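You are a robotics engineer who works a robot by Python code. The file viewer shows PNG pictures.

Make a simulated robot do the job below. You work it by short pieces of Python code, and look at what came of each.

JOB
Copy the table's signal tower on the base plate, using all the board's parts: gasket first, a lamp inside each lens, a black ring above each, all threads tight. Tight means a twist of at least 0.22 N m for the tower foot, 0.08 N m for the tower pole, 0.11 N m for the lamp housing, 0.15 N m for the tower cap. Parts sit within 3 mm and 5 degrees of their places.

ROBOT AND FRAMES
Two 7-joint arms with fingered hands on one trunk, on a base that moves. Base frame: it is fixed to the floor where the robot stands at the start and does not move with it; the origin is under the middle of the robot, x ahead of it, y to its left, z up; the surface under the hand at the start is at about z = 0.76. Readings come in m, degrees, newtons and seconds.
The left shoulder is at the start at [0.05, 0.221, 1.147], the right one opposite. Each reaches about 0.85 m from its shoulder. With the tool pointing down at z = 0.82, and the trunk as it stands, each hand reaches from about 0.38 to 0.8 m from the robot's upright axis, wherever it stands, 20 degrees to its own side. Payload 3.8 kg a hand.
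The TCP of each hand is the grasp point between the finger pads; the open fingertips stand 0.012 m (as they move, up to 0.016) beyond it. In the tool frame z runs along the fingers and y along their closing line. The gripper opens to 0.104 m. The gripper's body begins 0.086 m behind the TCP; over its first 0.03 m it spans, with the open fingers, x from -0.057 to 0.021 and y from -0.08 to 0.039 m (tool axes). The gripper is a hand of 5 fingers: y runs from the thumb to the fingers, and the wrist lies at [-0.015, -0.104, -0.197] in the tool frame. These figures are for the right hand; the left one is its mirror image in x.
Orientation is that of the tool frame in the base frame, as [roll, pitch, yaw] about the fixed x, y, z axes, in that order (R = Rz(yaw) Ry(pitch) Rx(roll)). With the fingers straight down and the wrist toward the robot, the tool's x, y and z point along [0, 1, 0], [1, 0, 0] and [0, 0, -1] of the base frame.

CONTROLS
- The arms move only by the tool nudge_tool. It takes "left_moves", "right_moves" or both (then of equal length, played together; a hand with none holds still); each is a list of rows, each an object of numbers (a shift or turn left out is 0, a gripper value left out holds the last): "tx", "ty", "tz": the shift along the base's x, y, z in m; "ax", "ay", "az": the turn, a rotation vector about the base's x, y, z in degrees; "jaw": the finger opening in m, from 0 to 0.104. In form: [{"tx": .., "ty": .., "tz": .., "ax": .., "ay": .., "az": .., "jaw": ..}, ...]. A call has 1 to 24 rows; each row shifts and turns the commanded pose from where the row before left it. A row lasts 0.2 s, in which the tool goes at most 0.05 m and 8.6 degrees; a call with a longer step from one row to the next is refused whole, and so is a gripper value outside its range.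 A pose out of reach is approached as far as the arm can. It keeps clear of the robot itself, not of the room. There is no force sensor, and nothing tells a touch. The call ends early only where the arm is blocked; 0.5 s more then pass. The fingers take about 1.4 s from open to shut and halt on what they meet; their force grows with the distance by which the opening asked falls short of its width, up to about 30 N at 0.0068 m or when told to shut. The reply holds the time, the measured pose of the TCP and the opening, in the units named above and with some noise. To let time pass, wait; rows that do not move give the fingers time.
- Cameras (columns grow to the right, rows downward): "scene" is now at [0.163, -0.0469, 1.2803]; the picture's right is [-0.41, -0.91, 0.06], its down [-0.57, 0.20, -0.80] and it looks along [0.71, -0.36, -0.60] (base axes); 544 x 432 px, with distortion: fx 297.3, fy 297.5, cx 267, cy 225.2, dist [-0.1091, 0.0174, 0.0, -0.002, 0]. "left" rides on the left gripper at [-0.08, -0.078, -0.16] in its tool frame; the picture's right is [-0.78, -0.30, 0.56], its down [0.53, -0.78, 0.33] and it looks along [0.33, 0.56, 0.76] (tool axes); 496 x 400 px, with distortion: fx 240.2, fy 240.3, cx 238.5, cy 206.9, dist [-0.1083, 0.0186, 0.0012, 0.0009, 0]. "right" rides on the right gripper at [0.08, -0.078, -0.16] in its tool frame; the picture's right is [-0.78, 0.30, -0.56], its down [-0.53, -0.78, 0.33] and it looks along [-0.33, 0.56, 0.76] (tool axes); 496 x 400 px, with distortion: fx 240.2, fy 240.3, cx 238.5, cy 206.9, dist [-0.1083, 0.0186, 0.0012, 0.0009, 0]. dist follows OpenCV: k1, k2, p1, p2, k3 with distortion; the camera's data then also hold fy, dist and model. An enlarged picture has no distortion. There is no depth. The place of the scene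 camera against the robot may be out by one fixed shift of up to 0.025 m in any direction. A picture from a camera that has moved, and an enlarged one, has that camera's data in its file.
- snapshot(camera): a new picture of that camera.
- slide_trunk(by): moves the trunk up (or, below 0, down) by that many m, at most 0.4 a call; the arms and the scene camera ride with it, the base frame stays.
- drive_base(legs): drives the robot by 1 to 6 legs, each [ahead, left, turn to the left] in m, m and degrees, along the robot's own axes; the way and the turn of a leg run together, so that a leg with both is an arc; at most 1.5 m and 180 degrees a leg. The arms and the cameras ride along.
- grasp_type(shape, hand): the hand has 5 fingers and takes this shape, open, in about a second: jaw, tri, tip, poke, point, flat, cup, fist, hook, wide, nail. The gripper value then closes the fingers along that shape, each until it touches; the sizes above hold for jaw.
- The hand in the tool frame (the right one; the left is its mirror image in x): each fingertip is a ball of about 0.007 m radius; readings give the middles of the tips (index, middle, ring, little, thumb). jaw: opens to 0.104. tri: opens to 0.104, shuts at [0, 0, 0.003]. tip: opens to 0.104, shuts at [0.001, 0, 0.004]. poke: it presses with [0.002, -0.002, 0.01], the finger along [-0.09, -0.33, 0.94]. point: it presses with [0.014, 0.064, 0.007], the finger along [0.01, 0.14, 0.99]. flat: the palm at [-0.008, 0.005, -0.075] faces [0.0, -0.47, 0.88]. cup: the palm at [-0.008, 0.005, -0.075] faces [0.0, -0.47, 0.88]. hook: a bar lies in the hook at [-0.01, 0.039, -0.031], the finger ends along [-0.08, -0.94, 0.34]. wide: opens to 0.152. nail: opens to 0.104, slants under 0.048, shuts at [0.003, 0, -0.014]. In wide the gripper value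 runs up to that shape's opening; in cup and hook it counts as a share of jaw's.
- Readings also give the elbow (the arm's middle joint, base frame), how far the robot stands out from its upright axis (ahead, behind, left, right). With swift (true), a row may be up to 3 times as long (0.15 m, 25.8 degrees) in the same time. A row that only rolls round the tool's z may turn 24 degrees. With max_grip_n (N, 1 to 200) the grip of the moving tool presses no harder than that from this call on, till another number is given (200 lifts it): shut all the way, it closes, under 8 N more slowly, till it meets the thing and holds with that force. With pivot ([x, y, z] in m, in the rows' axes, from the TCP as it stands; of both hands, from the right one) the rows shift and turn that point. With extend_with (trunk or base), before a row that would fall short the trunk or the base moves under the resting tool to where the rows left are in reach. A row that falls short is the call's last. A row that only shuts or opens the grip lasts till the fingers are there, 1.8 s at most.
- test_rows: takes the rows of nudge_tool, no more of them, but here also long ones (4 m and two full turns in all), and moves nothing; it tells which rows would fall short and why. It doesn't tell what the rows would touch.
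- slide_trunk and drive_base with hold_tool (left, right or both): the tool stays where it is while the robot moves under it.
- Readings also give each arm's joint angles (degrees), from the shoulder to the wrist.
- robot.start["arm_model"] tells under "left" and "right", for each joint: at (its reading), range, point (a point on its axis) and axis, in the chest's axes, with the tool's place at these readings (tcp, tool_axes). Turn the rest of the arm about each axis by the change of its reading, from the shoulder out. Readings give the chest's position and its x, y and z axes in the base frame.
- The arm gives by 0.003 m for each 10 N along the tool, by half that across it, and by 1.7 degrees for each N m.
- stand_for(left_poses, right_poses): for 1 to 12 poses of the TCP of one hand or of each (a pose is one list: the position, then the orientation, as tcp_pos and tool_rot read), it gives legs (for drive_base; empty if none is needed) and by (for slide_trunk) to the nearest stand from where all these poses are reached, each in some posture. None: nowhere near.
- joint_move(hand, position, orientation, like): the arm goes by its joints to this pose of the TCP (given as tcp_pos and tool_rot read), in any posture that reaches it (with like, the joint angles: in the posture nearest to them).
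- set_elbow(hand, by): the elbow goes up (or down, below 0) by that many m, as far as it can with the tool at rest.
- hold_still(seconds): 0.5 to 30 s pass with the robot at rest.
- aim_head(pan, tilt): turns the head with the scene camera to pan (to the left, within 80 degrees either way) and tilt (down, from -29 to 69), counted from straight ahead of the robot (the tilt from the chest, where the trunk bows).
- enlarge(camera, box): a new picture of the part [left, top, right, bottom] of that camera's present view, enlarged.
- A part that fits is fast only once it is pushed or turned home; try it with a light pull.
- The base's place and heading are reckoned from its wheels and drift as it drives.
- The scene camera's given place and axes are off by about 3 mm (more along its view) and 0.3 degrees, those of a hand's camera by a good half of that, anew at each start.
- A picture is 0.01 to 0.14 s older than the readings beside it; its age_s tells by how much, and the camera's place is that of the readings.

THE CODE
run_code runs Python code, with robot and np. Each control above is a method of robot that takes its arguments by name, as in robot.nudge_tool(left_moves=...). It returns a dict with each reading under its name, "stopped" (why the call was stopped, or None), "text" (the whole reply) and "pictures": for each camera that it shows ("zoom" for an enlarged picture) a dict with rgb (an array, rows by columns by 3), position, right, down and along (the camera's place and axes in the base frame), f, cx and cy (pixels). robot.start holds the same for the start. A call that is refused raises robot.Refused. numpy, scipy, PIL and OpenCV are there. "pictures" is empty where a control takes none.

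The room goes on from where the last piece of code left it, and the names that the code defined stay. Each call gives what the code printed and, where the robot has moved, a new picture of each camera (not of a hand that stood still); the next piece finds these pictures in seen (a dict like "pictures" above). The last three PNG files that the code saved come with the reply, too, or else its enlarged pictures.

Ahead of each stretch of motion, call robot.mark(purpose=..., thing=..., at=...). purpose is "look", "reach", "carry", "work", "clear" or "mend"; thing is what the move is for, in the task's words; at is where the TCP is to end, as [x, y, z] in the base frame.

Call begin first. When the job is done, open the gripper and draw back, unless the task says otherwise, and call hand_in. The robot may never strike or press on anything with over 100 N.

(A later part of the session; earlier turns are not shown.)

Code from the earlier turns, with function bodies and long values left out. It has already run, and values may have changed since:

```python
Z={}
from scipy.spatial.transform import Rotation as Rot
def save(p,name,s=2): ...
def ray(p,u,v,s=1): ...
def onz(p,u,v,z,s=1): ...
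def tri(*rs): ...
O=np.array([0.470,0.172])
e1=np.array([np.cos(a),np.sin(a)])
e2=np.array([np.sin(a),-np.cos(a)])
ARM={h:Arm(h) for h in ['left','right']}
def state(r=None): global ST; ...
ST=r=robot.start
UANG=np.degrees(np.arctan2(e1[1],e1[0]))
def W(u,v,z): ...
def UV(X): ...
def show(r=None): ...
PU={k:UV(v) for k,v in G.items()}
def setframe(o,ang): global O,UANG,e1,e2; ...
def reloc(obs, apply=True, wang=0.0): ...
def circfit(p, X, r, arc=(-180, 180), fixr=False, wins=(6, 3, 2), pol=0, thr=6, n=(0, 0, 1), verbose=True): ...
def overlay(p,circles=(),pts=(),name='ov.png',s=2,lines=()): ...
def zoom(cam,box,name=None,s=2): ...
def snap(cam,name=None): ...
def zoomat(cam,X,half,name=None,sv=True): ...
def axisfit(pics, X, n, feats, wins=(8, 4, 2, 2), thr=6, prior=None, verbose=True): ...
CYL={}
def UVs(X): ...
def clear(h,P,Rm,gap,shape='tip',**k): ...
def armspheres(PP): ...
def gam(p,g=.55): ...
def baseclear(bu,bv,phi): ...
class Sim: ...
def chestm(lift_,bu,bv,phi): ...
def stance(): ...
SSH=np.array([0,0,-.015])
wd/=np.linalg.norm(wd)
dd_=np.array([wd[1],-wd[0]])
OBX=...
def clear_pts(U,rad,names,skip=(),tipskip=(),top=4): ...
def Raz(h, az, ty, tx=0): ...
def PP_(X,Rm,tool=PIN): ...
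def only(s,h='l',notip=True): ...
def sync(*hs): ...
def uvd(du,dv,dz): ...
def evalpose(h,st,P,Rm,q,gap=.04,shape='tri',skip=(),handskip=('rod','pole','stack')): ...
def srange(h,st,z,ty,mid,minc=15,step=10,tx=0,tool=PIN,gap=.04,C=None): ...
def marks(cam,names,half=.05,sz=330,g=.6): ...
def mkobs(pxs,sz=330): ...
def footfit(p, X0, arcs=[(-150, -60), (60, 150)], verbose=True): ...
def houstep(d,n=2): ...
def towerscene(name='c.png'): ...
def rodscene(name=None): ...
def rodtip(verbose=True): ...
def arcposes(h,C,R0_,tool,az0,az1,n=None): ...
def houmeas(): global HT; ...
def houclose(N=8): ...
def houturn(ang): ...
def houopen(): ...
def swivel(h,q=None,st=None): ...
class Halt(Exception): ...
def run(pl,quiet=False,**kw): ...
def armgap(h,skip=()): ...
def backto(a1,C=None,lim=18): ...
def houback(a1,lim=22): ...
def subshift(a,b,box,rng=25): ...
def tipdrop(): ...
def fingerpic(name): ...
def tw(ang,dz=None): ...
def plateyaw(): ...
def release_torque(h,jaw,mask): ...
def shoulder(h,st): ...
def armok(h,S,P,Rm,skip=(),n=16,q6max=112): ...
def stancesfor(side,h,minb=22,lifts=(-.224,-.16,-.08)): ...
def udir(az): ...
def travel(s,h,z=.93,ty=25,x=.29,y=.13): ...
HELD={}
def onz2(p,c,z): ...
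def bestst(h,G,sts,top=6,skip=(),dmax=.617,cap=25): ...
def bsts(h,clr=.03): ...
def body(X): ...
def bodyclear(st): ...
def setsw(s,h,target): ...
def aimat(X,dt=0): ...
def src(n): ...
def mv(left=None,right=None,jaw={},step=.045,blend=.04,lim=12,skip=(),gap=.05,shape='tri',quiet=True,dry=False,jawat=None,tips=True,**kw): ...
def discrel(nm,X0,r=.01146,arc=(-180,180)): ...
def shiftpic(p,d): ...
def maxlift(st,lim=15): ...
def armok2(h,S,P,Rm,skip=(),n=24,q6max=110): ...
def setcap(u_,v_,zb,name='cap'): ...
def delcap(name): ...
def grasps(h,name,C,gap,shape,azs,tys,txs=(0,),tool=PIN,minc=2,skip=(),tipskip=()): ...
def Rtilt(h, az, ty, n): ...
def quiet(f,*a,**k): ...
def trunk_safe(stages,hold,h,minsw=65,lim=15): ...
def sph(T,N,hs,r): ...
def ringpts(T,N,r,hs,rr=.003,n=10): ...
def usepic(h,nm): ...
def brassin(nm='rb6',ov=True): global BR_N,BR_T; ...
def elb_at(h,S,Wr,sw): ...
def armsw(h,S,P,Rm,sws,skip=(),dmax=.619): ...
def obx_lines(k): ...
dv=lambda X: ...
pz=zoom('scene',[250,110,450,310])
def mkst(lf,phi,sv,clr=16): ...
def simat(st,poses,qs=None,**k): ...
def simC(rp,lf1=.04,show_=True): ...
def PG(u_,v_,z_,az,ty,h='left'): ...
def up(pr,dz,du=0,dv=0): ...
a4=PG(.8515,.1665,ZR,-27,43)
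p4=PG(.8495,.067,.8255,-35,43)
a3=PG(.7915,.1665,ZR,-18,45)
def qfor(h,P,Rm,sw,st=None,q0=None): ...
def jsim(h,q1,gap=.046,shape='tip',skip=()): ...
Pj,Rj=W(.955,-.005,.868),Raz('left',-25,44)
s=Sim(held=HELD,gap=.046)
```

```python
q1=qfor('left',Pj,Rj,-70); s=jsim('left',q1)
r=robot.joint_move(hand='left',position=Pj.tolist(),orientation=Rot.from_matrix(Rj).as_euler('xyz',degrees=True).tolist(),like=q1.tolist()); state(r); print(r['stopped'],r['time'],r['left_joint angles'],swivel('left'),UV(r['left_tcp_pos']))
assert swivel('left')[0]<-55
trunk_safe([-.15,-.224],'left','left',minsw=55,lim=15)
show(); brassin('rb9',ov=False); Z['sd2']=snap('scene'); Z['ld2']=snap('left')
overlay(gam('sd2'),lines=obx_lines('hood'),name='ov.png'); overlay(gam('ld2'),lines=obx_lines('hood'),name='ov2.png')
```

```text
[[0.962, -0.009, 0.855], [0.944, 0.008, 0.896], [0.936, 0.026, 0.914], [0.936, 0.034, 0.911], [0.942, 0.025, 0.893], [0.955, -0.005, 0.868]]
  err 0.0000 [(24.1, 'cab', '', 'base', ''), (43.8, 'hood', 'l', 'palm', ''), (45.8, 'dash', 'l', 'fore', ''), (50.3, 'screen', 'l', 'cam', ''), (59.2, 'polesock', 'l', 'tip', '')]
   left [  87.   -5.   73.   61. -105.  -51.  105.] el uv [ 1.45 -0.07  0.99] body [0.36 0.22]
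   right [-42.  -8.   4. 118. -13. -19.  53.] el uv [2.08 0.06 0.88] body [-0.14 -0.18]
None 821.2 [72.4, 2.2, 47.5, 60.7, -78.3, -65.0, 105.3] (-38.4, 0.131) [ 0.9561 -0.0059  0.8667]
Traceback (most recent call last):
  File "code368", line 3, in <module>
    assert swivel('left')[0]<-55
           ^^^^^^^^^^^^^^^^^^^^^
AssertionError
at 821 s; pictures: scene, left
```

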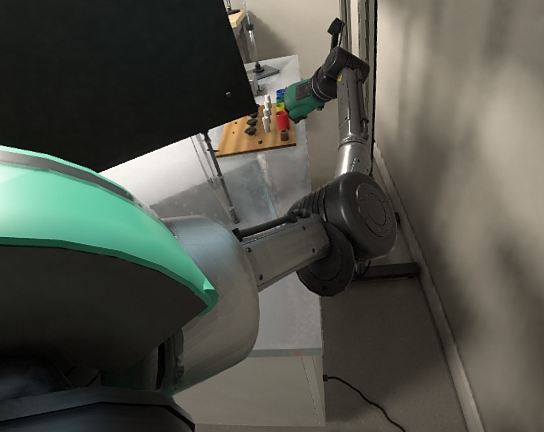

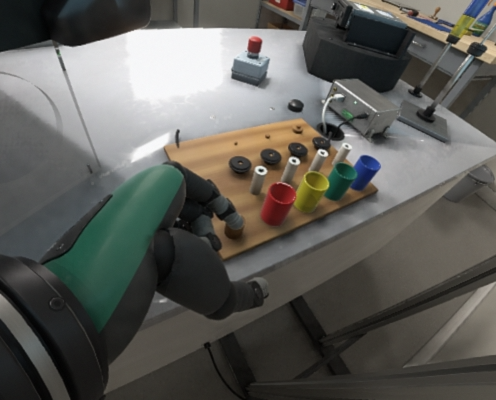

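```python
for sw2 in (None,-65):
    s=Sim(held=HELD,gap=.046); s.trunk('t',-.224,hold=('left',)); print(swivel('left',s.q['left'],s.st)); only(s).rep(4)
    if sw2: setsw(s,'left',sw2); only(s).rep(3)
    for tag,wp,skp in (('r4',[PG(.89,.11,.845,-35,43),up(a4,.025,.01,0),a4],('st1','st2')),('p4',[up(a4,.03,.01),PG(.87,.12,.85,-35,43),up(p4,.02),p4],('st1','st2','ring4')),('r3',[up(p4,.025),PG(.81,.13,.85,-22,45),up(a3,.03),a3],('st2','ring4'))):
        s.skip=skp+('hood','dash'); s.arms(tag,blend=.02,left=wp); Pc,Rc=chestm(*s.st); PP=Pc+ARM['left'].fk(s.q['left'],True)[2]@Rc.T; Xa,rad,names=armspheres(PP); print(tag,swivel('left',s.q['left'],s.st),s.q['left'].round(0),UV(PP[3]).round(2),clear_pts(UVs(Xa),rad,names,top=4),'%.4f'%s.err)
```

```text
(-38.2, 0.178)
  err 0.0001 [(18.0, 'table', 'l', 'upper', 't'), (24.1, 'cab', '', 'base', 't'), (55.6, 'screen', '', 'head', 't'), (83.7, 'dash', 'l', 'fore', 't')]
   left [101.   2.  40.  81. -76. -81.  78.] el uv [ 1.38 -0.11  0.79] body [0.43 0.25]
   right [-43.   1.   0. 128. -42. -15.  89.] el uv [2.1  0.01 0.76] body [-0.12 -0.23]
r4 (-43.4, 0.128) [101.  27.  55.  60. -65. -63.  75.] [1.31 0.   0.8 ] [(-27.1, 'table', 'elbow'), (-3.5, 'hood', 'wr'), (9.9, 'dash', 'wr'), (72.7, 'acrL', 'fore')] 0.0000
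p4 (-38.1, 0.086) [111.  24.  42.  43. -79. -74.  99.] [ 1.31 -0.02  0.85] [(20.2, 'table', 'elbow'), (66.5, 'dash', 'fore'), (91.1, 'hood', 'wr'), (108.0, 'postB', 'wr')] 0.0001
r3 (-46.2, 0.055) [112.  40.  52.  31. -65. -51.  79.] [1.29 0.06 0.85] [(0.0, 'hood', 'wr'), (12.9, 'dash', 'wr'), (25.8, 'table', 'elbow'), (30.2, 'acrL', 'fore')] 0.0001
(-38.2, 0.178)
  err 0.0001 [(18.0, 'table', 'l', 'upper', 't'), (24.1, 'cab', '', 'base', 't'), (55.6, 'screen', '', 'head', 't'), (83.7, 'dash', 'l', 'fore', 't')]
   left [101.   2.  40.  81. -76. -81.  78.] el uv [ 1.38 -0.11  0.79] body [0.43 0.25]
   right [-43.   1.   0. 128. -42. -15.  89.] el uv [2.1  0.01 0.76] body [-0.12 -0.23]
  err 0.0000 [(19.9, 'table', 'l', 'upper', 't'), (24.1, 'cab', '', 'base', 't'), (60.8, 'screen', '', 'head', 't')]
   left [114.  -9.  60.  81. -95. -65.  77.] el uv [ 1.41 -0.15  0.85] body [0.44 0.2 ]
   right [-43.   1.   0. 128. -42. -15.  89.] el uv [2.1  0.01 0.76] body [-0.12 -0.23]
r4 (-69.4, 0.128) [115.  20.  72.  60. -86. -51.  72.] [ 1.32 -0.03  0.85] [(-3.5, 'hood', 'wr'), (9.9, 'dash', 'wr'), (25.3, 'table', 'elbow'), (86.4, 'acrL', 'wr')] 0.0000
p4 (-60.2, 0.086) [ 118.   19.   60.   43. -100.  -66.   99.] [ 1.32 -0.04  0.87] [(39.4, 'table', 'shoulder'), (65.4, 'dash', 'fore'), (91.1, 'hood', 'wr'), (108.0, 'postB', 'wr')] 0.0001
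r3 (-70.6, 0.055) [120.  37.  71.  31. -88. -45.  77.] [1.29 0.05 0.87] [(0.0, 'hood', 'wr'), (12.9, 'dash', 'wr'), (38.9, 'acrL', 'fore'), (39.4, 'table', 'shoulder')] 0.0001
at 821 s; pictures: none, as the robot has not moved
```

```python
trunk_safe([-.224],'left','left',minsw=30,lim=14)
Pj,Rj=W(.945,.005,.868),Raz('left',-27,44)
q1=qfor('left',Pj,Rj,-80); print(q1.round(0)); s=jsim('left',q1)
if min(v[0] for k,v in s.worst.items() if k[0]!='self')>14:
    r=robot.joint_move(hand='left',position=Pj.tolist(),orientation=Rot.from_matrix(Rj).as_euler('xyz',degrees=True).tolist(),like=q1.tolist()); state(r); print(r['stopped'],r['time'],r['left_joint angles'],swivel('left'),UV(r['left_tcp_pos']))
aimat(W(.95,.1,.88)); brassin('rb9',ov=False); Z['sd2']=snap('scene'); Z['ld2']=snap('left')
overlay(gam('sd2'),lines=obx_lines('hood'),name='ov.png'); overlay(gam('ld2'),lines=obx_lines('hood'),name='ov2.png')
```

```text
lift -0.224 None swivel (-39.3, 0.178) [(18.1, 'table', 'upper'), (101.0, 'dash', 'wr')] [101.0, 1.5, 41.5, 81.0, -76.7, -79.5, 78.4] sim [(18.0, 'table', 'l', 'upper'), (55.6, 'screen', '', 'head')]
[ 124.  -10.   72.   77. -109.  -57.   82.]
[[0.957, -0.008, 0.858], [0.953, 0.008, 0.863], [0.951, 0.018, 0.866], [0.949, 0.021, 0.866], [0.947, 0.016, 0.867], [0.945, 0.005, 0.868]]
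  err 0.0000 [(18.1, 'table', 'l', 'upper', ''), (24.1, 'cab', '', 'base', ''), (55.8, 'polesock', 'l', 'tip', ''), (60.8, 'screen', '', 'head', ''), (67.3, 'hood', 'l', 'palm', '')]
   left [ 124.  -10.   72.   77. -109.  -57.   82.] el uv [ 1.41 -0.15  0.9 ] body [0.44 0.2 ]
   right [-42. -13.   5. 128.   3. -11.  35.] el uv [2.05 0.05 0.76] body [-0.11 -0.16]
Traceback (most recent call last):
  File "code370", line 4, in <module>
    if min(v[0] for k,v in s.worst.items() if k[0]!='self')>14:
       ~~~^^^^^^^^^^^^^^^^^^^^^^^^^^^^^^^^^^^^^^^^^^^^^^^^^
ValueError: min() iterable argument is empty
at 824 s; pictures: scene, right
```

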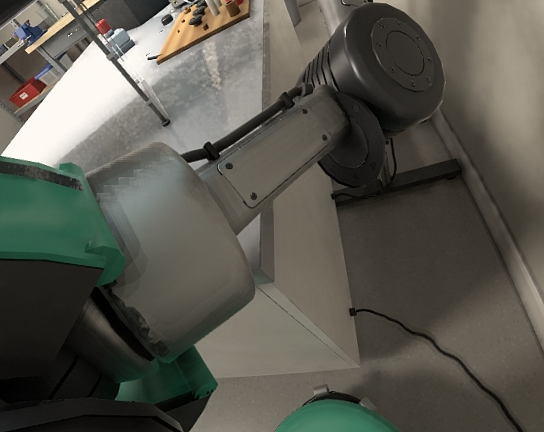

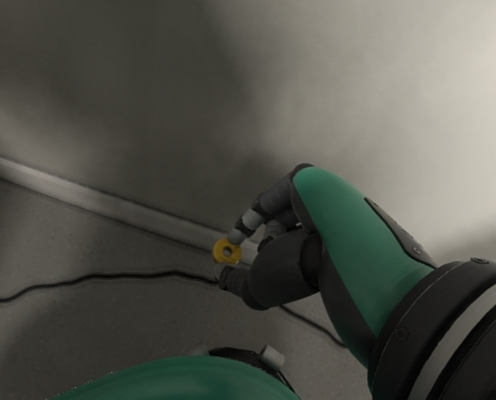

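```python
r=robot.joint_move(hand='left',position=Pj.tolist(),orientation=Rot.from_matrix(Rj).as_euler('xyz',degrees=True).tolist(),like=q1.tolist()); state(r); print(r['stopped'],r['time'],r['left_joint angles'],swivel('left'),UV(r['left_tcp_pos']))
aimat(W(.95,.1,.88)); brassin('rb9',ov=False); Z['sd2']=snap('scene'); Z['ld2']=snap('left')
overlay(gam('sd2'),lines=obx_lines('hood'),name='ov.png'); overlay(gam('ld2'),lines=obx_lines('hood'),name='ov2.png')
```

```text
None 825.2 [107.7, -1.2, 49.6, 77.7, -86.0, -73.4, 79.6] (-50.1, 0.171) [0.946  0.0052 0.8671]
pan 65 tilt -1
disc centre in tool [ 1.8 -0.6  4.7] axis [ 0.392 -0.029 -0.92 ] tips over mid-plane [-0.   1.4]
at 827 s; pictures: scene, left, ov.png, ov2.png
```

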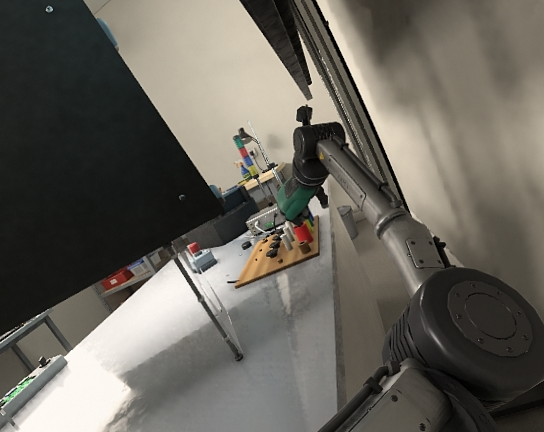

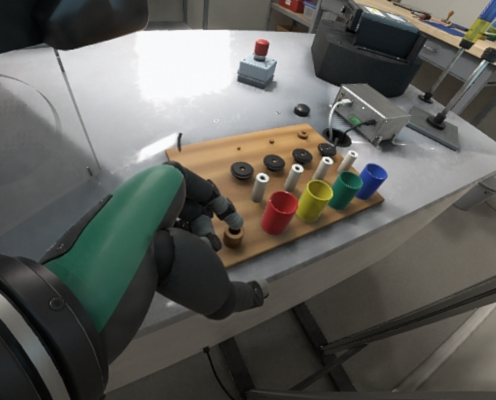

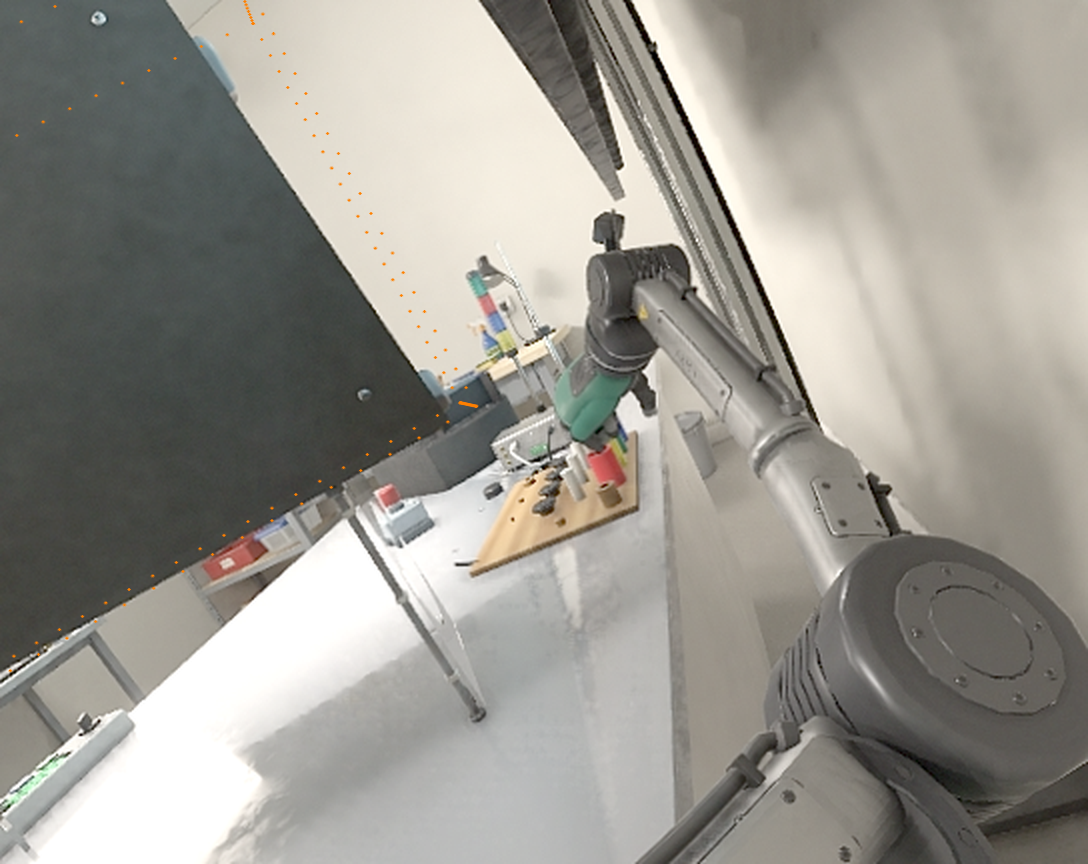

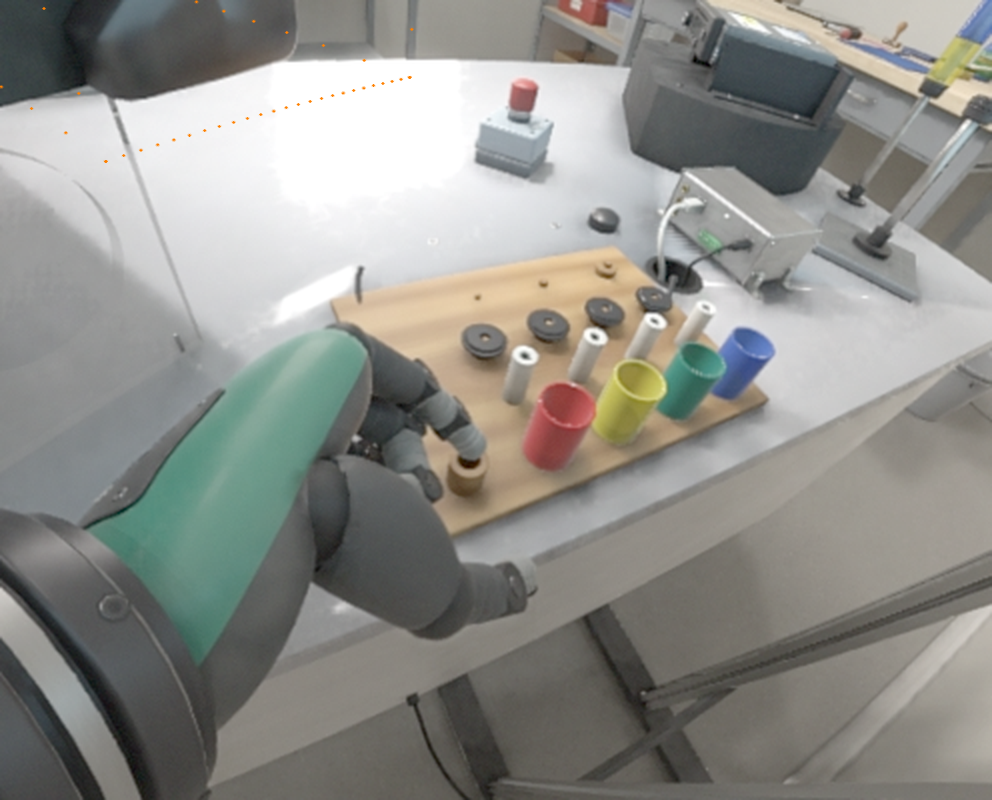

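```python
def rayU(p,c,r_,s=2):
    p=Z[p] if isinstance(p,str) else p; o,d=ray(p,c,r_,s); O_,A_=p['frame']; a_=np.radians(A_); f1=np.array([np.cos(a_),np.sin(a_)]); f2=np.array([np.sin(a_),-np.cos(a_)])
    return np.array([(o[:2]-O_)@f1,(o[:2]-O_)@f2,o[2]]),np.array([d[:2]@f1,d[:2]@f2,d[2]])
def dashc(U): q=U[:2]-np.array([1.19,.07]); return np.round([q@dd_,q@wd,U[2]],3)
X_,res=tri(rayU(pz,494,335),rayU('ld2',291,56)); print(X_,res,dashc(X_))
X_,res=tri(rayU(pz,494,335),rayU('ld2',291,56),rayU('sd2',447,395)); print(X_,res,dashc(X_))
# back lower corner of the dashboard
X_,res=tri(rayU('sd2',446,424),rayU('sd0',553,428),rayU('sd1',564,446)); print(X_,res,dashc(X_))
for c in ((130,98),(200,84),(90,90),(0,104)):
    o,d=rayU('ld2',*c); 
    for w_ in (-.01,0.005,.02):
        t=(w_-(o[:2]-[1.19,.07])@wd)/(d[:2]@wd); print(c,dashc(o+d*t),end=' ')
    print()
zoom('scene',[180,150,260,230],'a')
```

```text
[0.972  0.1587 0.9775] [3.0, 3.0] [-0.235 -0.019  0.978]
[0.9711 0.1628 0.979 ] [4.1, 3.0, 3.7] [-0.237 -0.016  0.979]
[1.2055 0.0727 0.9806] [4.1, 1.9, 5.8] [0.013 0.009 0.981]
(130, 98) [-0.17  -0.01   0.975] (130, 98) [-0.176  0.005  0.97 ] (130, 98) [-0.181  0.02   0.965] 
(200, 84) [-0.196 -0.01   0.974] (200, 84) [-0.204  0.005  0.969] (200, 84) [-0.211  0.02   0.964] 
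(90, 90) [-0.159 -0.01   0.98 ] (90, 90) [-0.163  0.005  0.975] (90, 90) [-0.168  0.02   0.971] 
(0, 104) [-0.134 -0.01   0.981] (0, 104) [-0.136  0.005  0.977] (0, 104) [-0.139  0.02   0.973]
at 827 s; pictures: a.png
```

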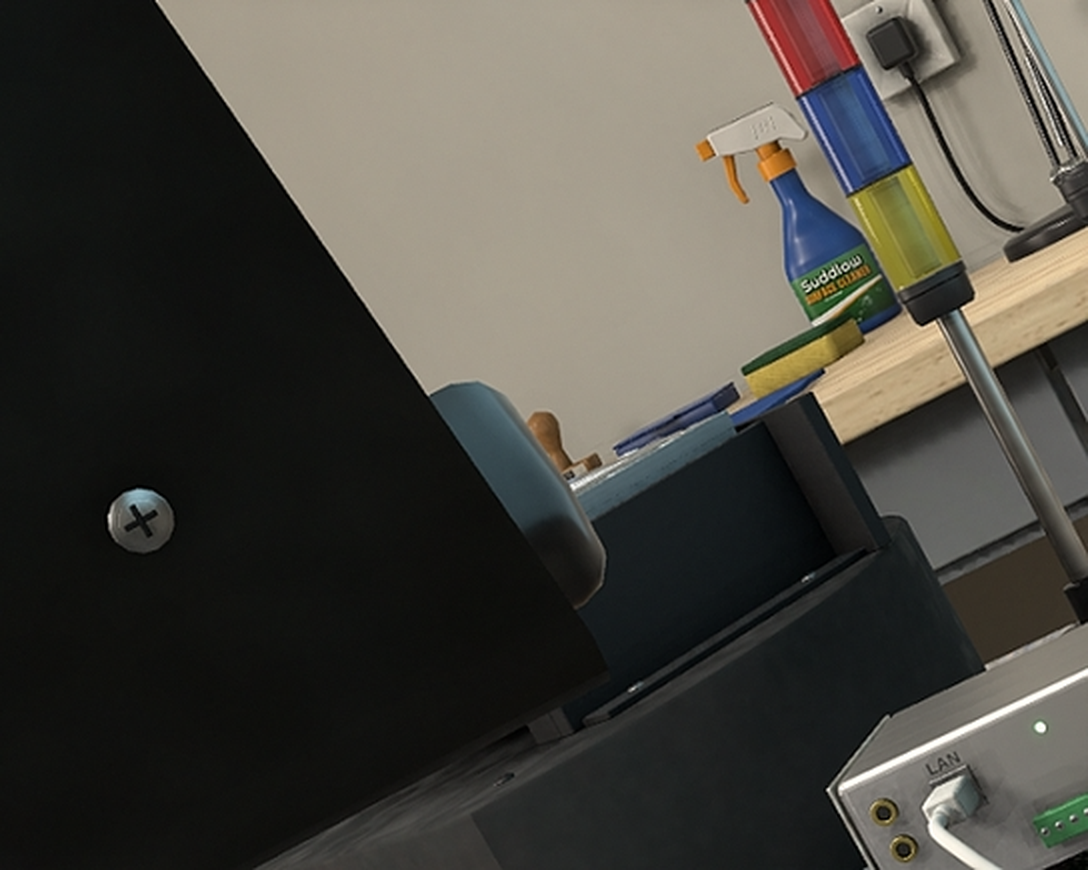

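```python
OBX['hood']=(OBX['hood'][0],(-.245,-.155),(-.02,.72),(.973,1.45)); OBX['dash']=(OBX['dash'][0],(-.16,.018),(-.003,.72),(.975,1.45))
def jointsW(h,q=None,st=None):
    if st is None: Pc=np.array(ST['chest position']); Rc=np.array(ST['chest axes']).T
    else: Pc,Rc=chestm(*st)
    q=np.array(ST[h+'_joint angles']) if q is None else q; p,r_,PP,AA=ARM[h].fk(q,True); return Pc+PP@Rc.T,AA@Rc.T
PP,AA=jointsW('left'); 
cs=[(PP[3]+AA[3]*.055,.048,AA[3]),(PP[3]-AA[3]*.055,.048,AA[3]),(PP[5]+AA[5]*.045,.028,AA[5]),(PP[5]-AA[5]*.045,.028,AA[5])]
fa=(PP[5]-PP[3])/np.linalg.norm(PP[5]-PP[3]); cs+=[(PP[3]+fa*.13,.03,fa),(PP[3]+fa*.25,.025,fa)]
overlay(gam('sd2'),circles=cs,pts=[PP[3],PP[5]],name='ov.png')
pw=zoom('scene',[270,90,390,210]); overlay(gam(pw),circles=cs,pts=[PP[3],PP[5]],name='ov2.png')
```

```text
at 827 s; pictures: ov.png, ov2.png
```

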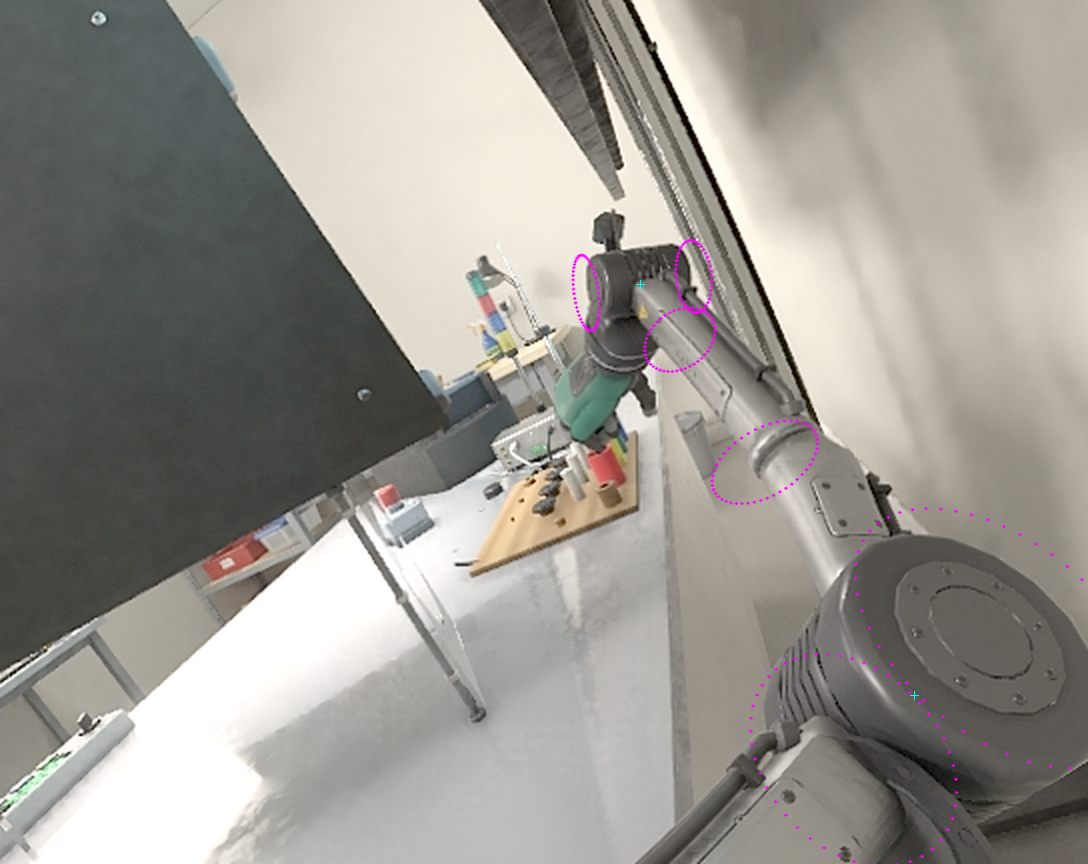

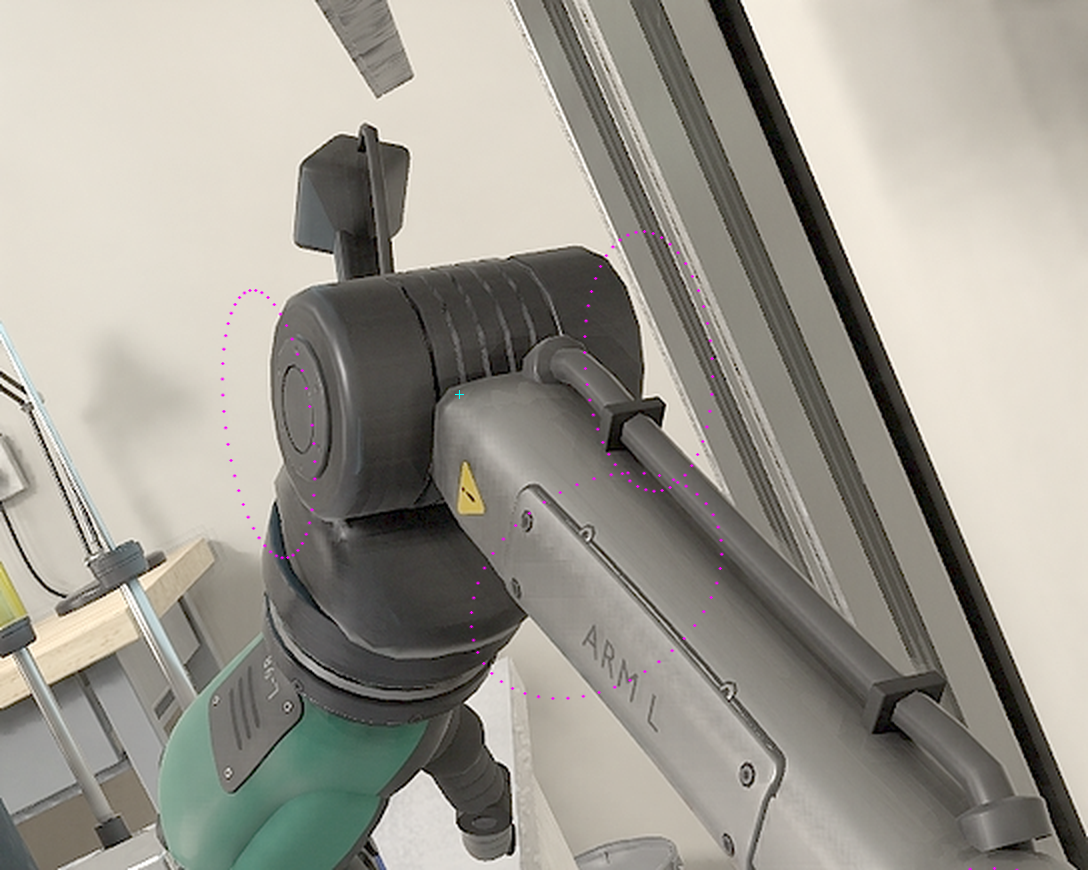

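```python
def armspheres(PP):
    S,E,Wr=PP[1],PP[3],PP[5]; C=[(S,.095,'shoulder'),(E,.066,'elbow'),(Wr,.048,'wr')]
    C+=[(S+(E-S)*t,.048,'upper') for t in np.linspace(.2,.8,6)]+[(E+(Wr-E)*t,.036-.006*t,'fore') for t in np.linspace(.15,.85,8)]
    return np.array([c[0] for c in C]),np.array([c[1] for c in C]),[c[2] for c in C]
p=zoomat('left',W(.8515,.166,.7885),.025,'q4'); save(gam(p),'q4.png',2)
p=zoomat('left',W(.8495,.067,.81),.04,'qr'); 
p=zoomat('left',W(.8505,.118,.80),.03,'ql');
```

```text
at 827 s; pictures: q4.png, qr.png, ql.png
```

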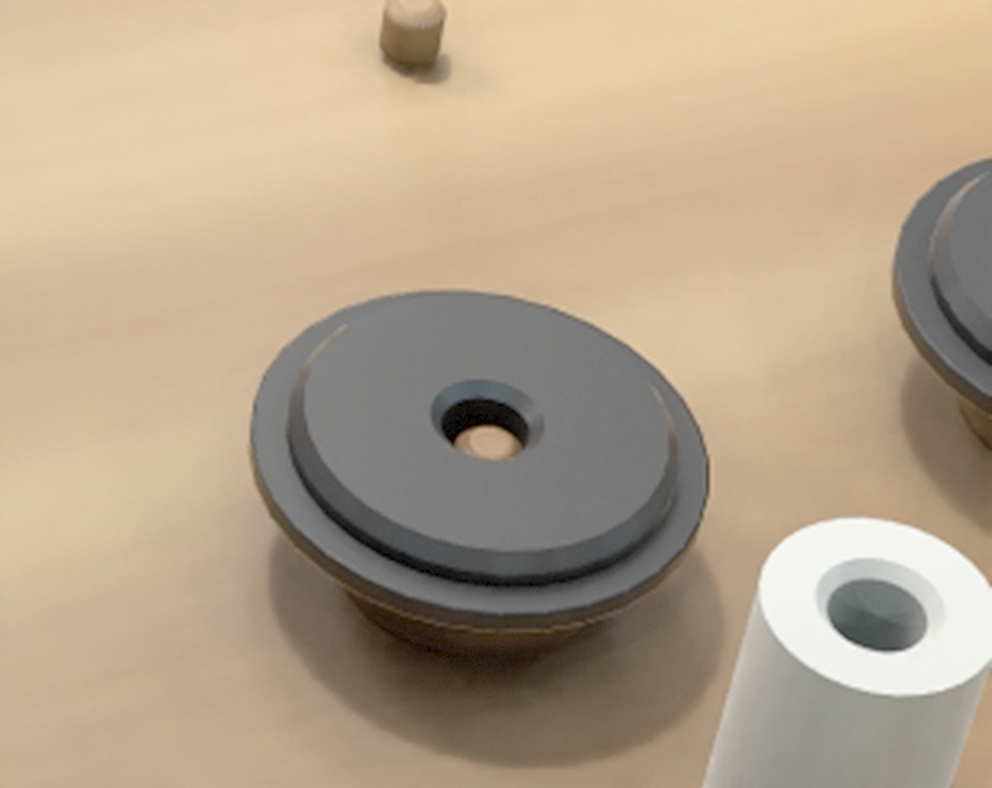

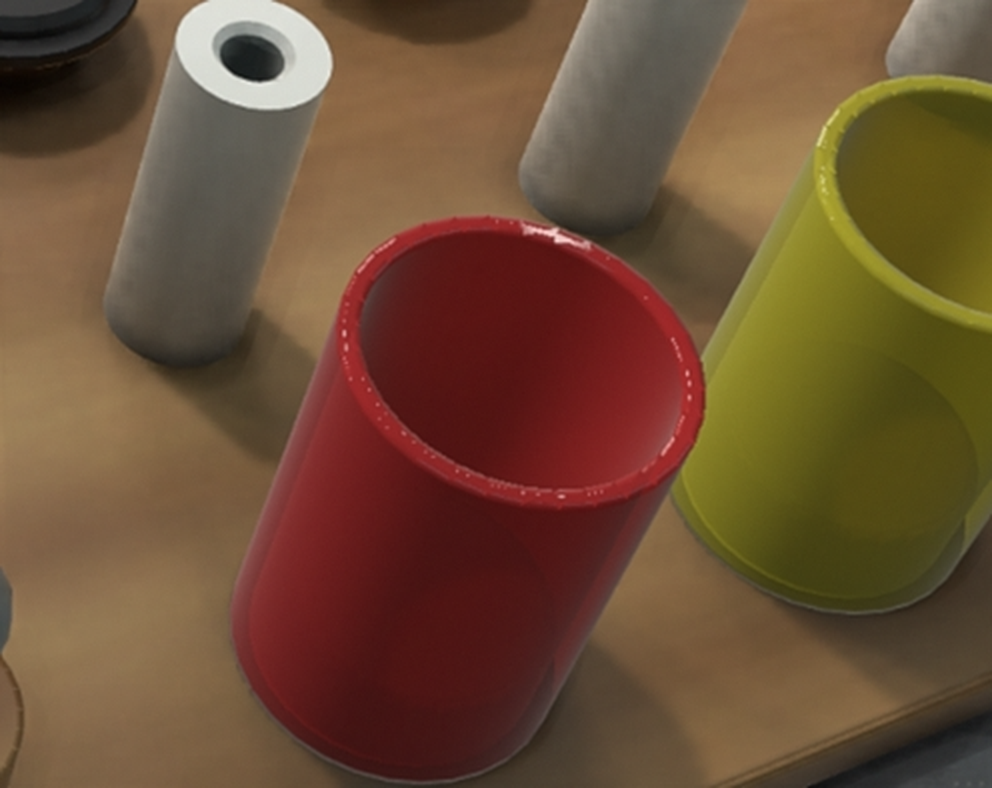

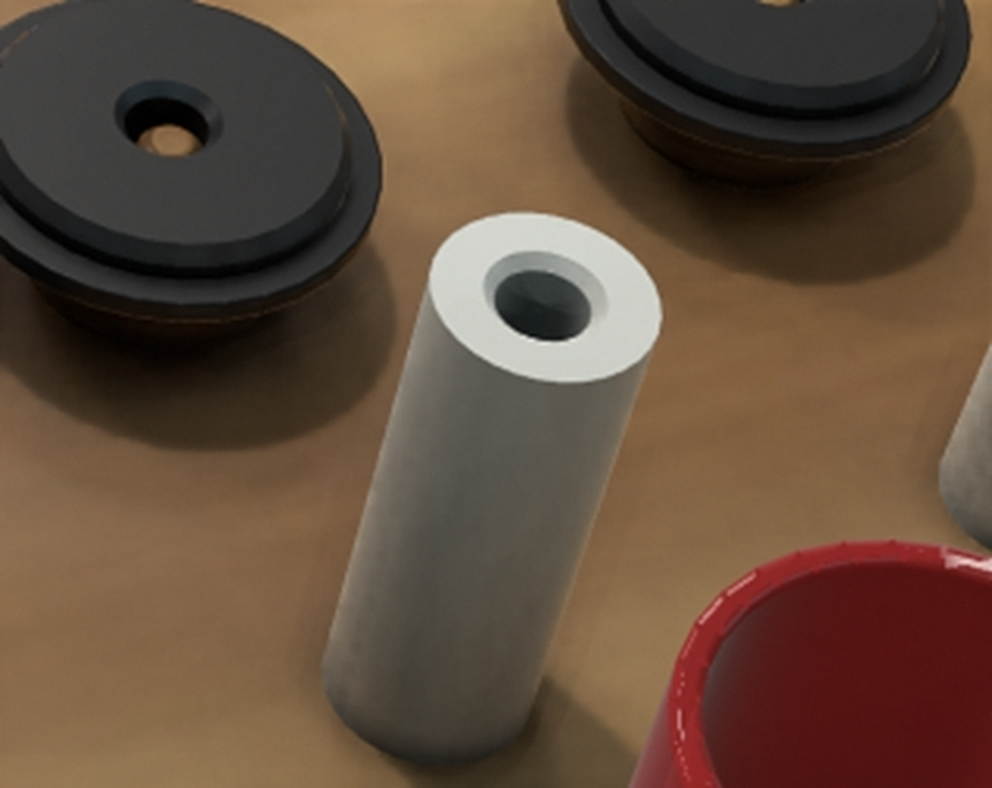

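```python
pq=gam('q4'); X0=onz(pq,488,420,.7885,2)
Xh_,rh=circfit(pq,X0,.0046,wins=(4,2),thr=3)
Xt_,rt=circfit(pq,Xh_,.0146,arc=(-80,80),wins=(4,2),thr=3)
for nm,r_,arc,hs in (('rim top',.01825,[(-130,-80),(80,130)],np.arange(-.004,-.0015,.00025)),('rim bottom',.01825,(-60,60),np.arange(-.0055,-.0035,.00025))):
    o=[]
    for h_ in hs:
        Xq,rq=circfit(pq,Xh_+[0,0,h_],r_,arc=arc,wins=(2.5,1.5),thr=2,verbose=False,fixr=nm=='rim bottom'); o.append((round(np.linalg.norm((Xq-Xh_)[:2])*1000,2),round(h_*1000,2),round(rq*2000,2)))
    print(nm,sorted(o)[:3])
overlay(pq,circles=[(Xh_,rh),(Xh_,.0146),(Xh_-[0,0,.0027],.01825),(Xh_-[0,0,.0047],.01825),(Xh_-[0,0,.0013],.0158)])
pr_=Z['qr']; Xr_,rr=circfit(pr_,onz(pr_,521,361,.8238,2),.0163,arc=[(-180,180)],wins=(4,2),thr=4); Xro,rro=circfit(pr_,Xr_,.01825,arc=[(100,260)],wins=(3,2),thr=4)
Xrb,rrb=circfit(pr_,np.r_[Xr_[:2],.7732],.01825,arc=(-70,70),wins=(8,3,2),thr=4)
Xl_,rl=circfit('ql',onz(Z['ql'],545,297,.8168,2),.0085,wins=(4,2)); Xlb,rlb=circfit('ql',np.r_[Xl_[:2],.7732],.0085,arc=(-70,70),wins=(8,3,2),thr=3)
```

```text
circle [0.8538 0.1635 0.7885] dia 9.05 n 79 mad 0.03
circle [0.8539 0.1634 0.7885] dia 29.11 n 40 mad 0.03
rim top [(np.float64(0.13), np.float64(-3.25), np.float64(36.93)), (np.float64(0.15), np.float64(-3.0), np.float64(36.88)), (np.float64(0.39), np.float64(-3.5), np.float64(36.96))]
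few edges 2
few edges 0
rim bottom [(np.float64(0.0), np.float64(-4.25), 36.5), (np.float64(0.0), np.float64(-4.0), 36.5), (np.float64(0.07), np.float64(-5.5), 36.5)]
circle [0.8527 0.0622 0.8238] dia 32.40 n 52 mad 0.05
circle [0.8531 0.062  0.8238] dia 36.39 n 31 mad 0.05
circle [0.8515 0.0633 0.7732] dia 36.95 n 35 mad 0.07
circle [0.8531 0.1125 0.8168] dia 16.94 n 90 mad 0.02
circle [0.853  0.1126 0.7732] dia 16.97 n 29 mad 0.04
at 827 s; pictures: ov.png
```

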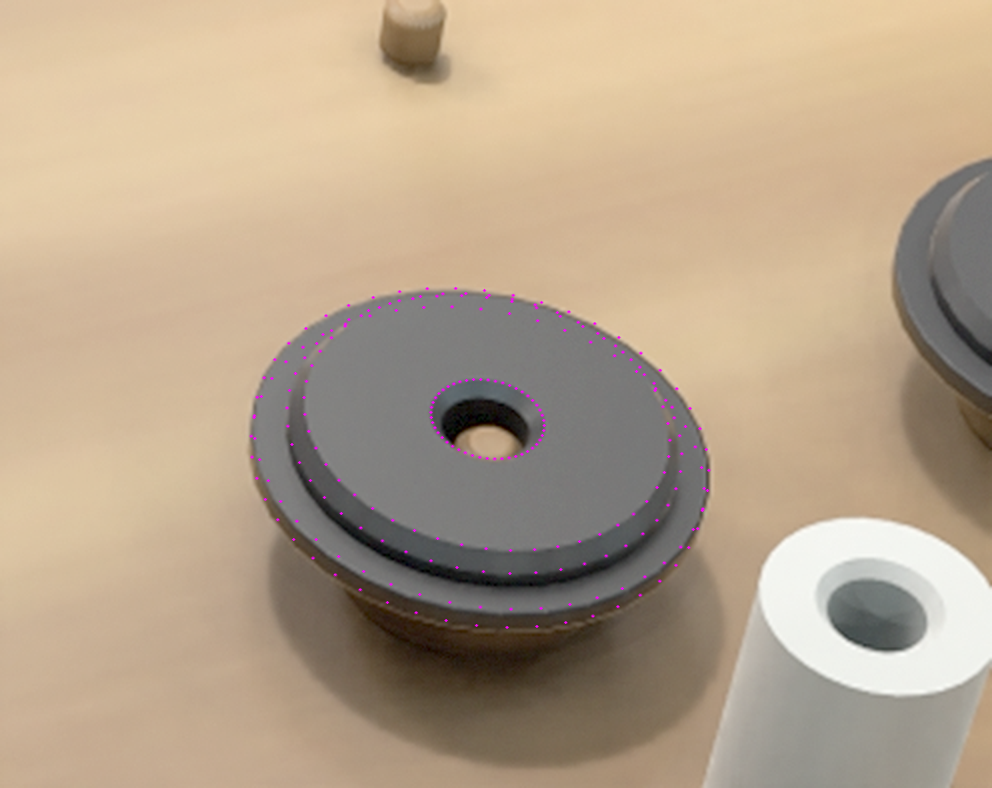

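```python
def relcam(nm,px):
    p=Z[nm]; X_,r_=circfit(nm,onz(p,*px,.7817,2),.01146,wins=(8,4,2),verbose=False); c=p['position']; return c+(X_-c)*.01146/r_
B2=relcam('b2',(399,459)); B4=relcam('b4',(485,417)); rays=[]
for nm,Bx,px in (('b2',B2,(625,332)),('b4',B4,(937,200))):
    p=gam(nm); X_,r_=circfit(p,onz(p,*px,Bx[2]+.0068,2),.00452,wins=(3,2),thr=3,verbose=False); c=p['position']; rays.append((c-Bx,(X_-c)/np.linalg.norm(X_-c))); print(nm,'hole dia',r_*2000)
Xq,res=tri(*rays); print('ring top over brass top',Xq[2]*1000,res)
p=gam('b2'); Xq2=B2+Xq
print(circfit(p,Xq2,.01455,arc=(-80,80),wins=(3,2),thr=2)[1]*2000, circfit(p,Xq2-[0,0,.003],.0184,arc=[(-180,-80),(80,180)],wins=(3,2),thr=2)[1]*2000)
p=gam('b4'); Xq4=B4+Xq; print(circfit(p,Xq4-[0,0,.003],.0184,arc=[(-180,-80),(80,180)],wins=(3,2),thr=2)[1]*2000)
```

```text
b2 hole dia 9.1268911545703
b4 hole dia 9.071690710429078
ring top over brass top 7.610393581268896 [0.1, 0.1]
circle [0.8607 0.1573 0.7889] dia 29.08 n 40 mad 0.04
circle [0.8607 0.1574 0.7859] dia 36.76 n 50 mad 0.03
29.07643002955094 36.75729850914955
circle [0.8599 0.1573 0.7864] dia 36.71 n 25 mad 0.03
36.71479088087881
at 827 s; pictures: none, as the robot has not moved
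```

```python
setframe(O+e1*.0026-e2*.0045,UANG)
FR=[(0,.01454,(-80,80)),(0,.00452,(-180,180)),(-.003,.01836,[(-180,-75),(75,180)])]
X4,n4=axisfit([pq],Xh_+[0,0,.0005],[0,0,1],FR,wins=(3,2,2),thr=2.5,prior=([.004,.004,.004],1))
CYL['ring4']=(*UV(X4)[:2],.0185,.7815,.7895); CYL['lamp4']=(*UV(Xl_)[:2],.0085,.772,.817); CYL['red']=(*UV(Xr_)[:2],.0183,.772,.824)
CYL['st1']=(*UV(Xr_)[:2],.0185,.824,.829); CYL['st2']=(*UV(Xr_)[:2],.0185,.829,.837); print(CYL['ring4'],CYL['lamp4'],CYL['red'],np.round(stance(),3))
for az in (-20,-25,-30,-35):
    for ty in (36,40,44):
        P_,R_=PP_(X4-[0,0,.0048],Raz('left',az,ty)); S=shoulder('left',stance()); print(az,ty,clear('left',P_,R_,.043,'tip',skip=('st1','st2'),tipskip=('board','ring4','ped4'),top=3),armsw('left',S,P_,R_,(-70,))[0],armsw('left',S,P_+[0,0,.025],R_,(-70,)))
```

```text
axisfit [0.8519 0.167  0.7896] tilt(u,v) deg [-0.1  0.1] n 141 mad px 0.14
(np.float64(0.8518954302192887), np.float64(0.16697145933503726), 0.0185, 0.7815, 0.7895) (np.float64(0.8505132177594537), np.float64(0.11701385963606133), 0.0085, 0.772, 0.817) (np.float64(0.8500931701933778), np.float64(0.06667878228263319), 0.0183, 0.772, 0.824) [  -0.224    1.849    0.068 -130.203]
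-20 36 [(-5.5, 'hood', 'wrist'), (6.1, 'ring4', 'middle'), (8.8, 'lamp4', 'tip')] (-5.4, 'hood', 'wr') ((-21.5, 'hood', 'wr'), np.float64(0.5799071796615415))
-20 40 [(2.1, 'hood', 'wrist'), (5.3, 'ring4', 'middle'), (8.1, 'lamp4', 'tip')] (2.1, 'hood', 'wr') ((-17.6, 'hood', 'wr'), np.float64(0.5707096387773387))
-20 44 [(4.6, 'ring4', 'middle'), (7.5, 'lamp4', 'tip'), (7.8, 'board', 'little')] (10.8, 'hood', 'wr') ((-11.0, 'hood', 'wr'), np.float64(0.5618706523790785))
-25 36 [(4.2, 'hood', 'wrist'), (6.1, 'ring4', 'middle'), (7.1, 'lamp4', 'tip')] (4.3, 'hood', 'wr') ((-7.6, 'hood', 'wr'), np.float64(0.5850640967789534))
-25 40 [(5.3, 'ring4', 'middle'), (6.5, 'lamp4', 'tip'), (10.7, 'hood', 'wrist')] (10.8, 'hood', 'wr') ((-4.7, 'hood', 'wr'), np.float64(0.5762067967602311))
-25 44 [(4.6, 'ring4', 'middle'), (6.1, 'lamp4', 'tip'), (7.8, 'board', 'little')] (18.6, 'hood', 'wr') ((0.4, 'hood', 'wr'), np.float64(0.5677049890865338))
-30 36 [(5.8, 'lamp4', 'tip'), (6.1, 'ring4', 'middle'), (10.5, 'lpeg4', 'tip')] (15.9, 'hood', 'wr') ((6.6, 'hood', 'wr'), np.float64(0.59166639049292))
-30 40 [(5.3, 'ring4', 'middle'), (5.4, 'lamp4', 'tip'), (10.1, 'lpeg4', 'tip')] (21.8, 'hood', 'wr') ((9.4, 'hood', 'wr'), np.float64(0.5832386331380359))
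-30 44 [(4.6, 'ring4', 'middle'), (5.1, 'lamp4', 'tip'), (7.8, 'board', 'little')] (28.9, 'hood', 'wr') ((13.9, 'hood', 'wr'), np.float64(0.5751614432983063))
-35 36 [(4.0, 'lamp4', 'thumb'), (6.1, 'ring4', 'middle'), (9.6, 'lpeg4', 'tip')] (28.5, 'hood', 'wr') ((20.9, 'hood', 'wr'), np.float64(0.5996170196249001))
-35 40 [(3.6, 'lamp4', 'thumb'), (5.3, 'ring4', 'middle'), (9.4, 'lpeg4', 'tip')] (34.2, 'hood', 'wr') ((23.9, 'hood', 'wr'), np.float64(0.5916980090925097))
-35 44 [(3.3, 'lamp4', 'thumb'), (4.6, 'ring4', 'middle'), (7.8, 'board', 'little')] (31.5, 'table', 'elbow') ((28.3, 'hood', 'wr'), np.float64(0.5841223914167891))
at 827 s; pictures: none, as the robot has not moved
```

```python
def jmove(h,P,Rm,sw,lim=14,gap=.046,skip=()):
    q1=qfor(h,P,Rm,sw); s=Sim(held=HELD,gap=gap,shape='tip',skip=skip); q0=s.q[h].copy(); out=[]
    for t in np.linspace(0,1,21): s.q[h]=q0+(q1-q0)*t; s.check(); out.append(UV(s.pose(h)[0]))
    L=sorted((v[0],k[0],v[1]) for k,v in s.worst.items() if k[0]!='self' and k[1]==h[0]); print(q1.round(0),np.array(out)[::5].round(3).tolist(),L[:4])
    if L[0][0]<lim: raise Halt('joint path')
    r=robot.joint_move(hand=h,position=np.array(P).tolist(),orientation=Rot.from_matrix(Rm).as_euler('xyz',degrees=True).tolist(),like=q1.tolist()); state(r); print(r['stopped'],r['time'],r[h+'_joint angles'],swivel(h),UV(r[h+'_tcp_pos']),armgap(h)); return r
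R4=Raz('left',-31,42); P4,_=PP_(X4-[0,0,.0048],R4)
robot.mark(purpose='reach',thing='black ring (far one)',at=P4.tolist())
jmove('left',*PG(.885,.09,.86,-40,42),-82,skip=('st1','st2'))
s=mv(left=[(P4+uvd(.003,0,.047),Raz('left',-34,42)),(P4+[0,0,.022],R4)],shape='tip',gap=.044,jaw={'left':.044},skip=('st1','st2'),dry=True,blend=.015); print(swivel('left',s.q['left'],s.st))
```

```text
[ 129.   11.   75.   51. -122.  -64.   99.] [[0.945, 0.007, 0.863], [0.93, 0.042, 0.858], [0.917, 0.068, 0.856], [0.903, 0.084, 0.856], [0.887, 0.09, 0.863]] [(31.3, 'red', 'tip'), (36.8, 'table', 'upper'), (41.8, 'polesock', 'tip'), (44.4, 'lamp4', 'tip')]
None 828.1 [127.4, 10.3, 74.5, 51.7, -121.3, -64.1, 99.3] (-80.1, 0.108) [0.8869 0.0893 0.8638] [(37.9, 'table', 'shoulder'), (79.5, 'dash', 'fore')]
rows 4 clear [(4.6, 'lamp4', 'l', 'tip'), (12.8, 'ring4', 'l', 'tip'), (15.1, 'hood', 'l', 'wrist')] err 0.0000 
(-88.8, 0.113)
at 828 s; pictures: scene, left
```

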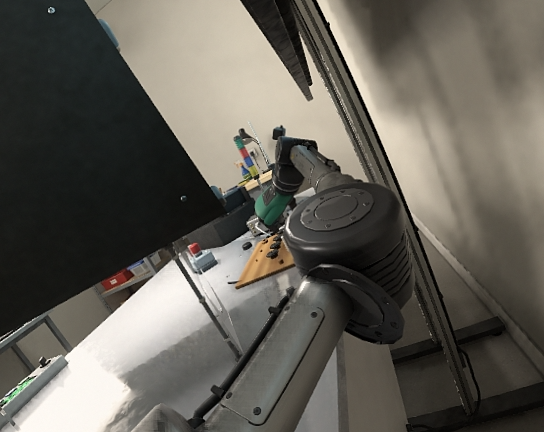

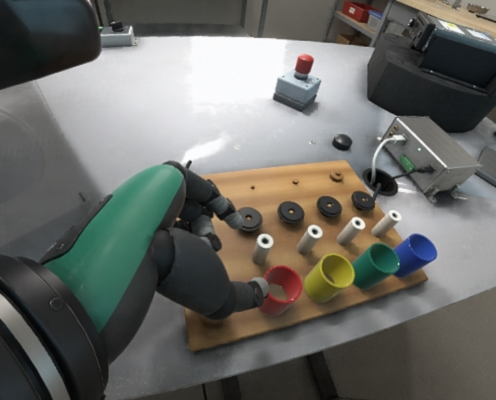

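```python
sync('left')
r=mv(left=[(P4+uvd(.004,-.004,.055),Raz('left',-34,42)),(P4+uvd(0,.001,.040),R4)],shape='tip',gap=.043,jaw={'left':.043},skip=('st1','st2'),blend=.015,lim=4)
def fitring(nm,X0,n0=(0,0,1),feats=None,wins=(8,5,3,2),tp=1.5,ov=True,pr=.004):
    p=gam(nm); X_,n_=axisfit([p],X0,n0,feats or FR,wins=wins,thr=2.5,prior=([pr]*3,tp))
    if ov: overlay(p,circles=[(X_,.01454,n_),(X_,.00452,n_),(X_-n_*.003,.01836,n_)])
    return X_,n_
zoomat('left',X4+uvd(0,-.012,.008),.045,'q5',sv=False); X4,n4=fitring('q5',X4); print(ST['left_fingertips'],ST['left_finger_gap'])
```

```text
rows 3 clear [(8.2, 'lamp4', 'l', 'tip'), (9.0, 'hood', 'l', 'wrist'), (19.4, 'red', 'l', 'tip')] err 0.0000 
   left [0.855  0.1671 0.8292] q [128.3, 19.1, 82.0, 53.1, -114.2, -48.9, 83.5] swivel (-88.4, 0.112) [(14.6, 'hood', 'wr'), (31.7, 'dash', 'wr')]
axisfit [0.852  0.1682 0.7905] tilt(u,v) deg [ 0.1 -0. ] n 122 mad px 0.08
[[-0.0001, 0.0289, 0.0039], [0.0092, -0.0039, -0.0477], [0.0244, -0.0071, -0.0548], [0.0355, -0.0074, -0.0624], [0.0001, -0.0286, 0.0032]] 0.0424
at 829 s; pictures: scene, left, ov.png
```

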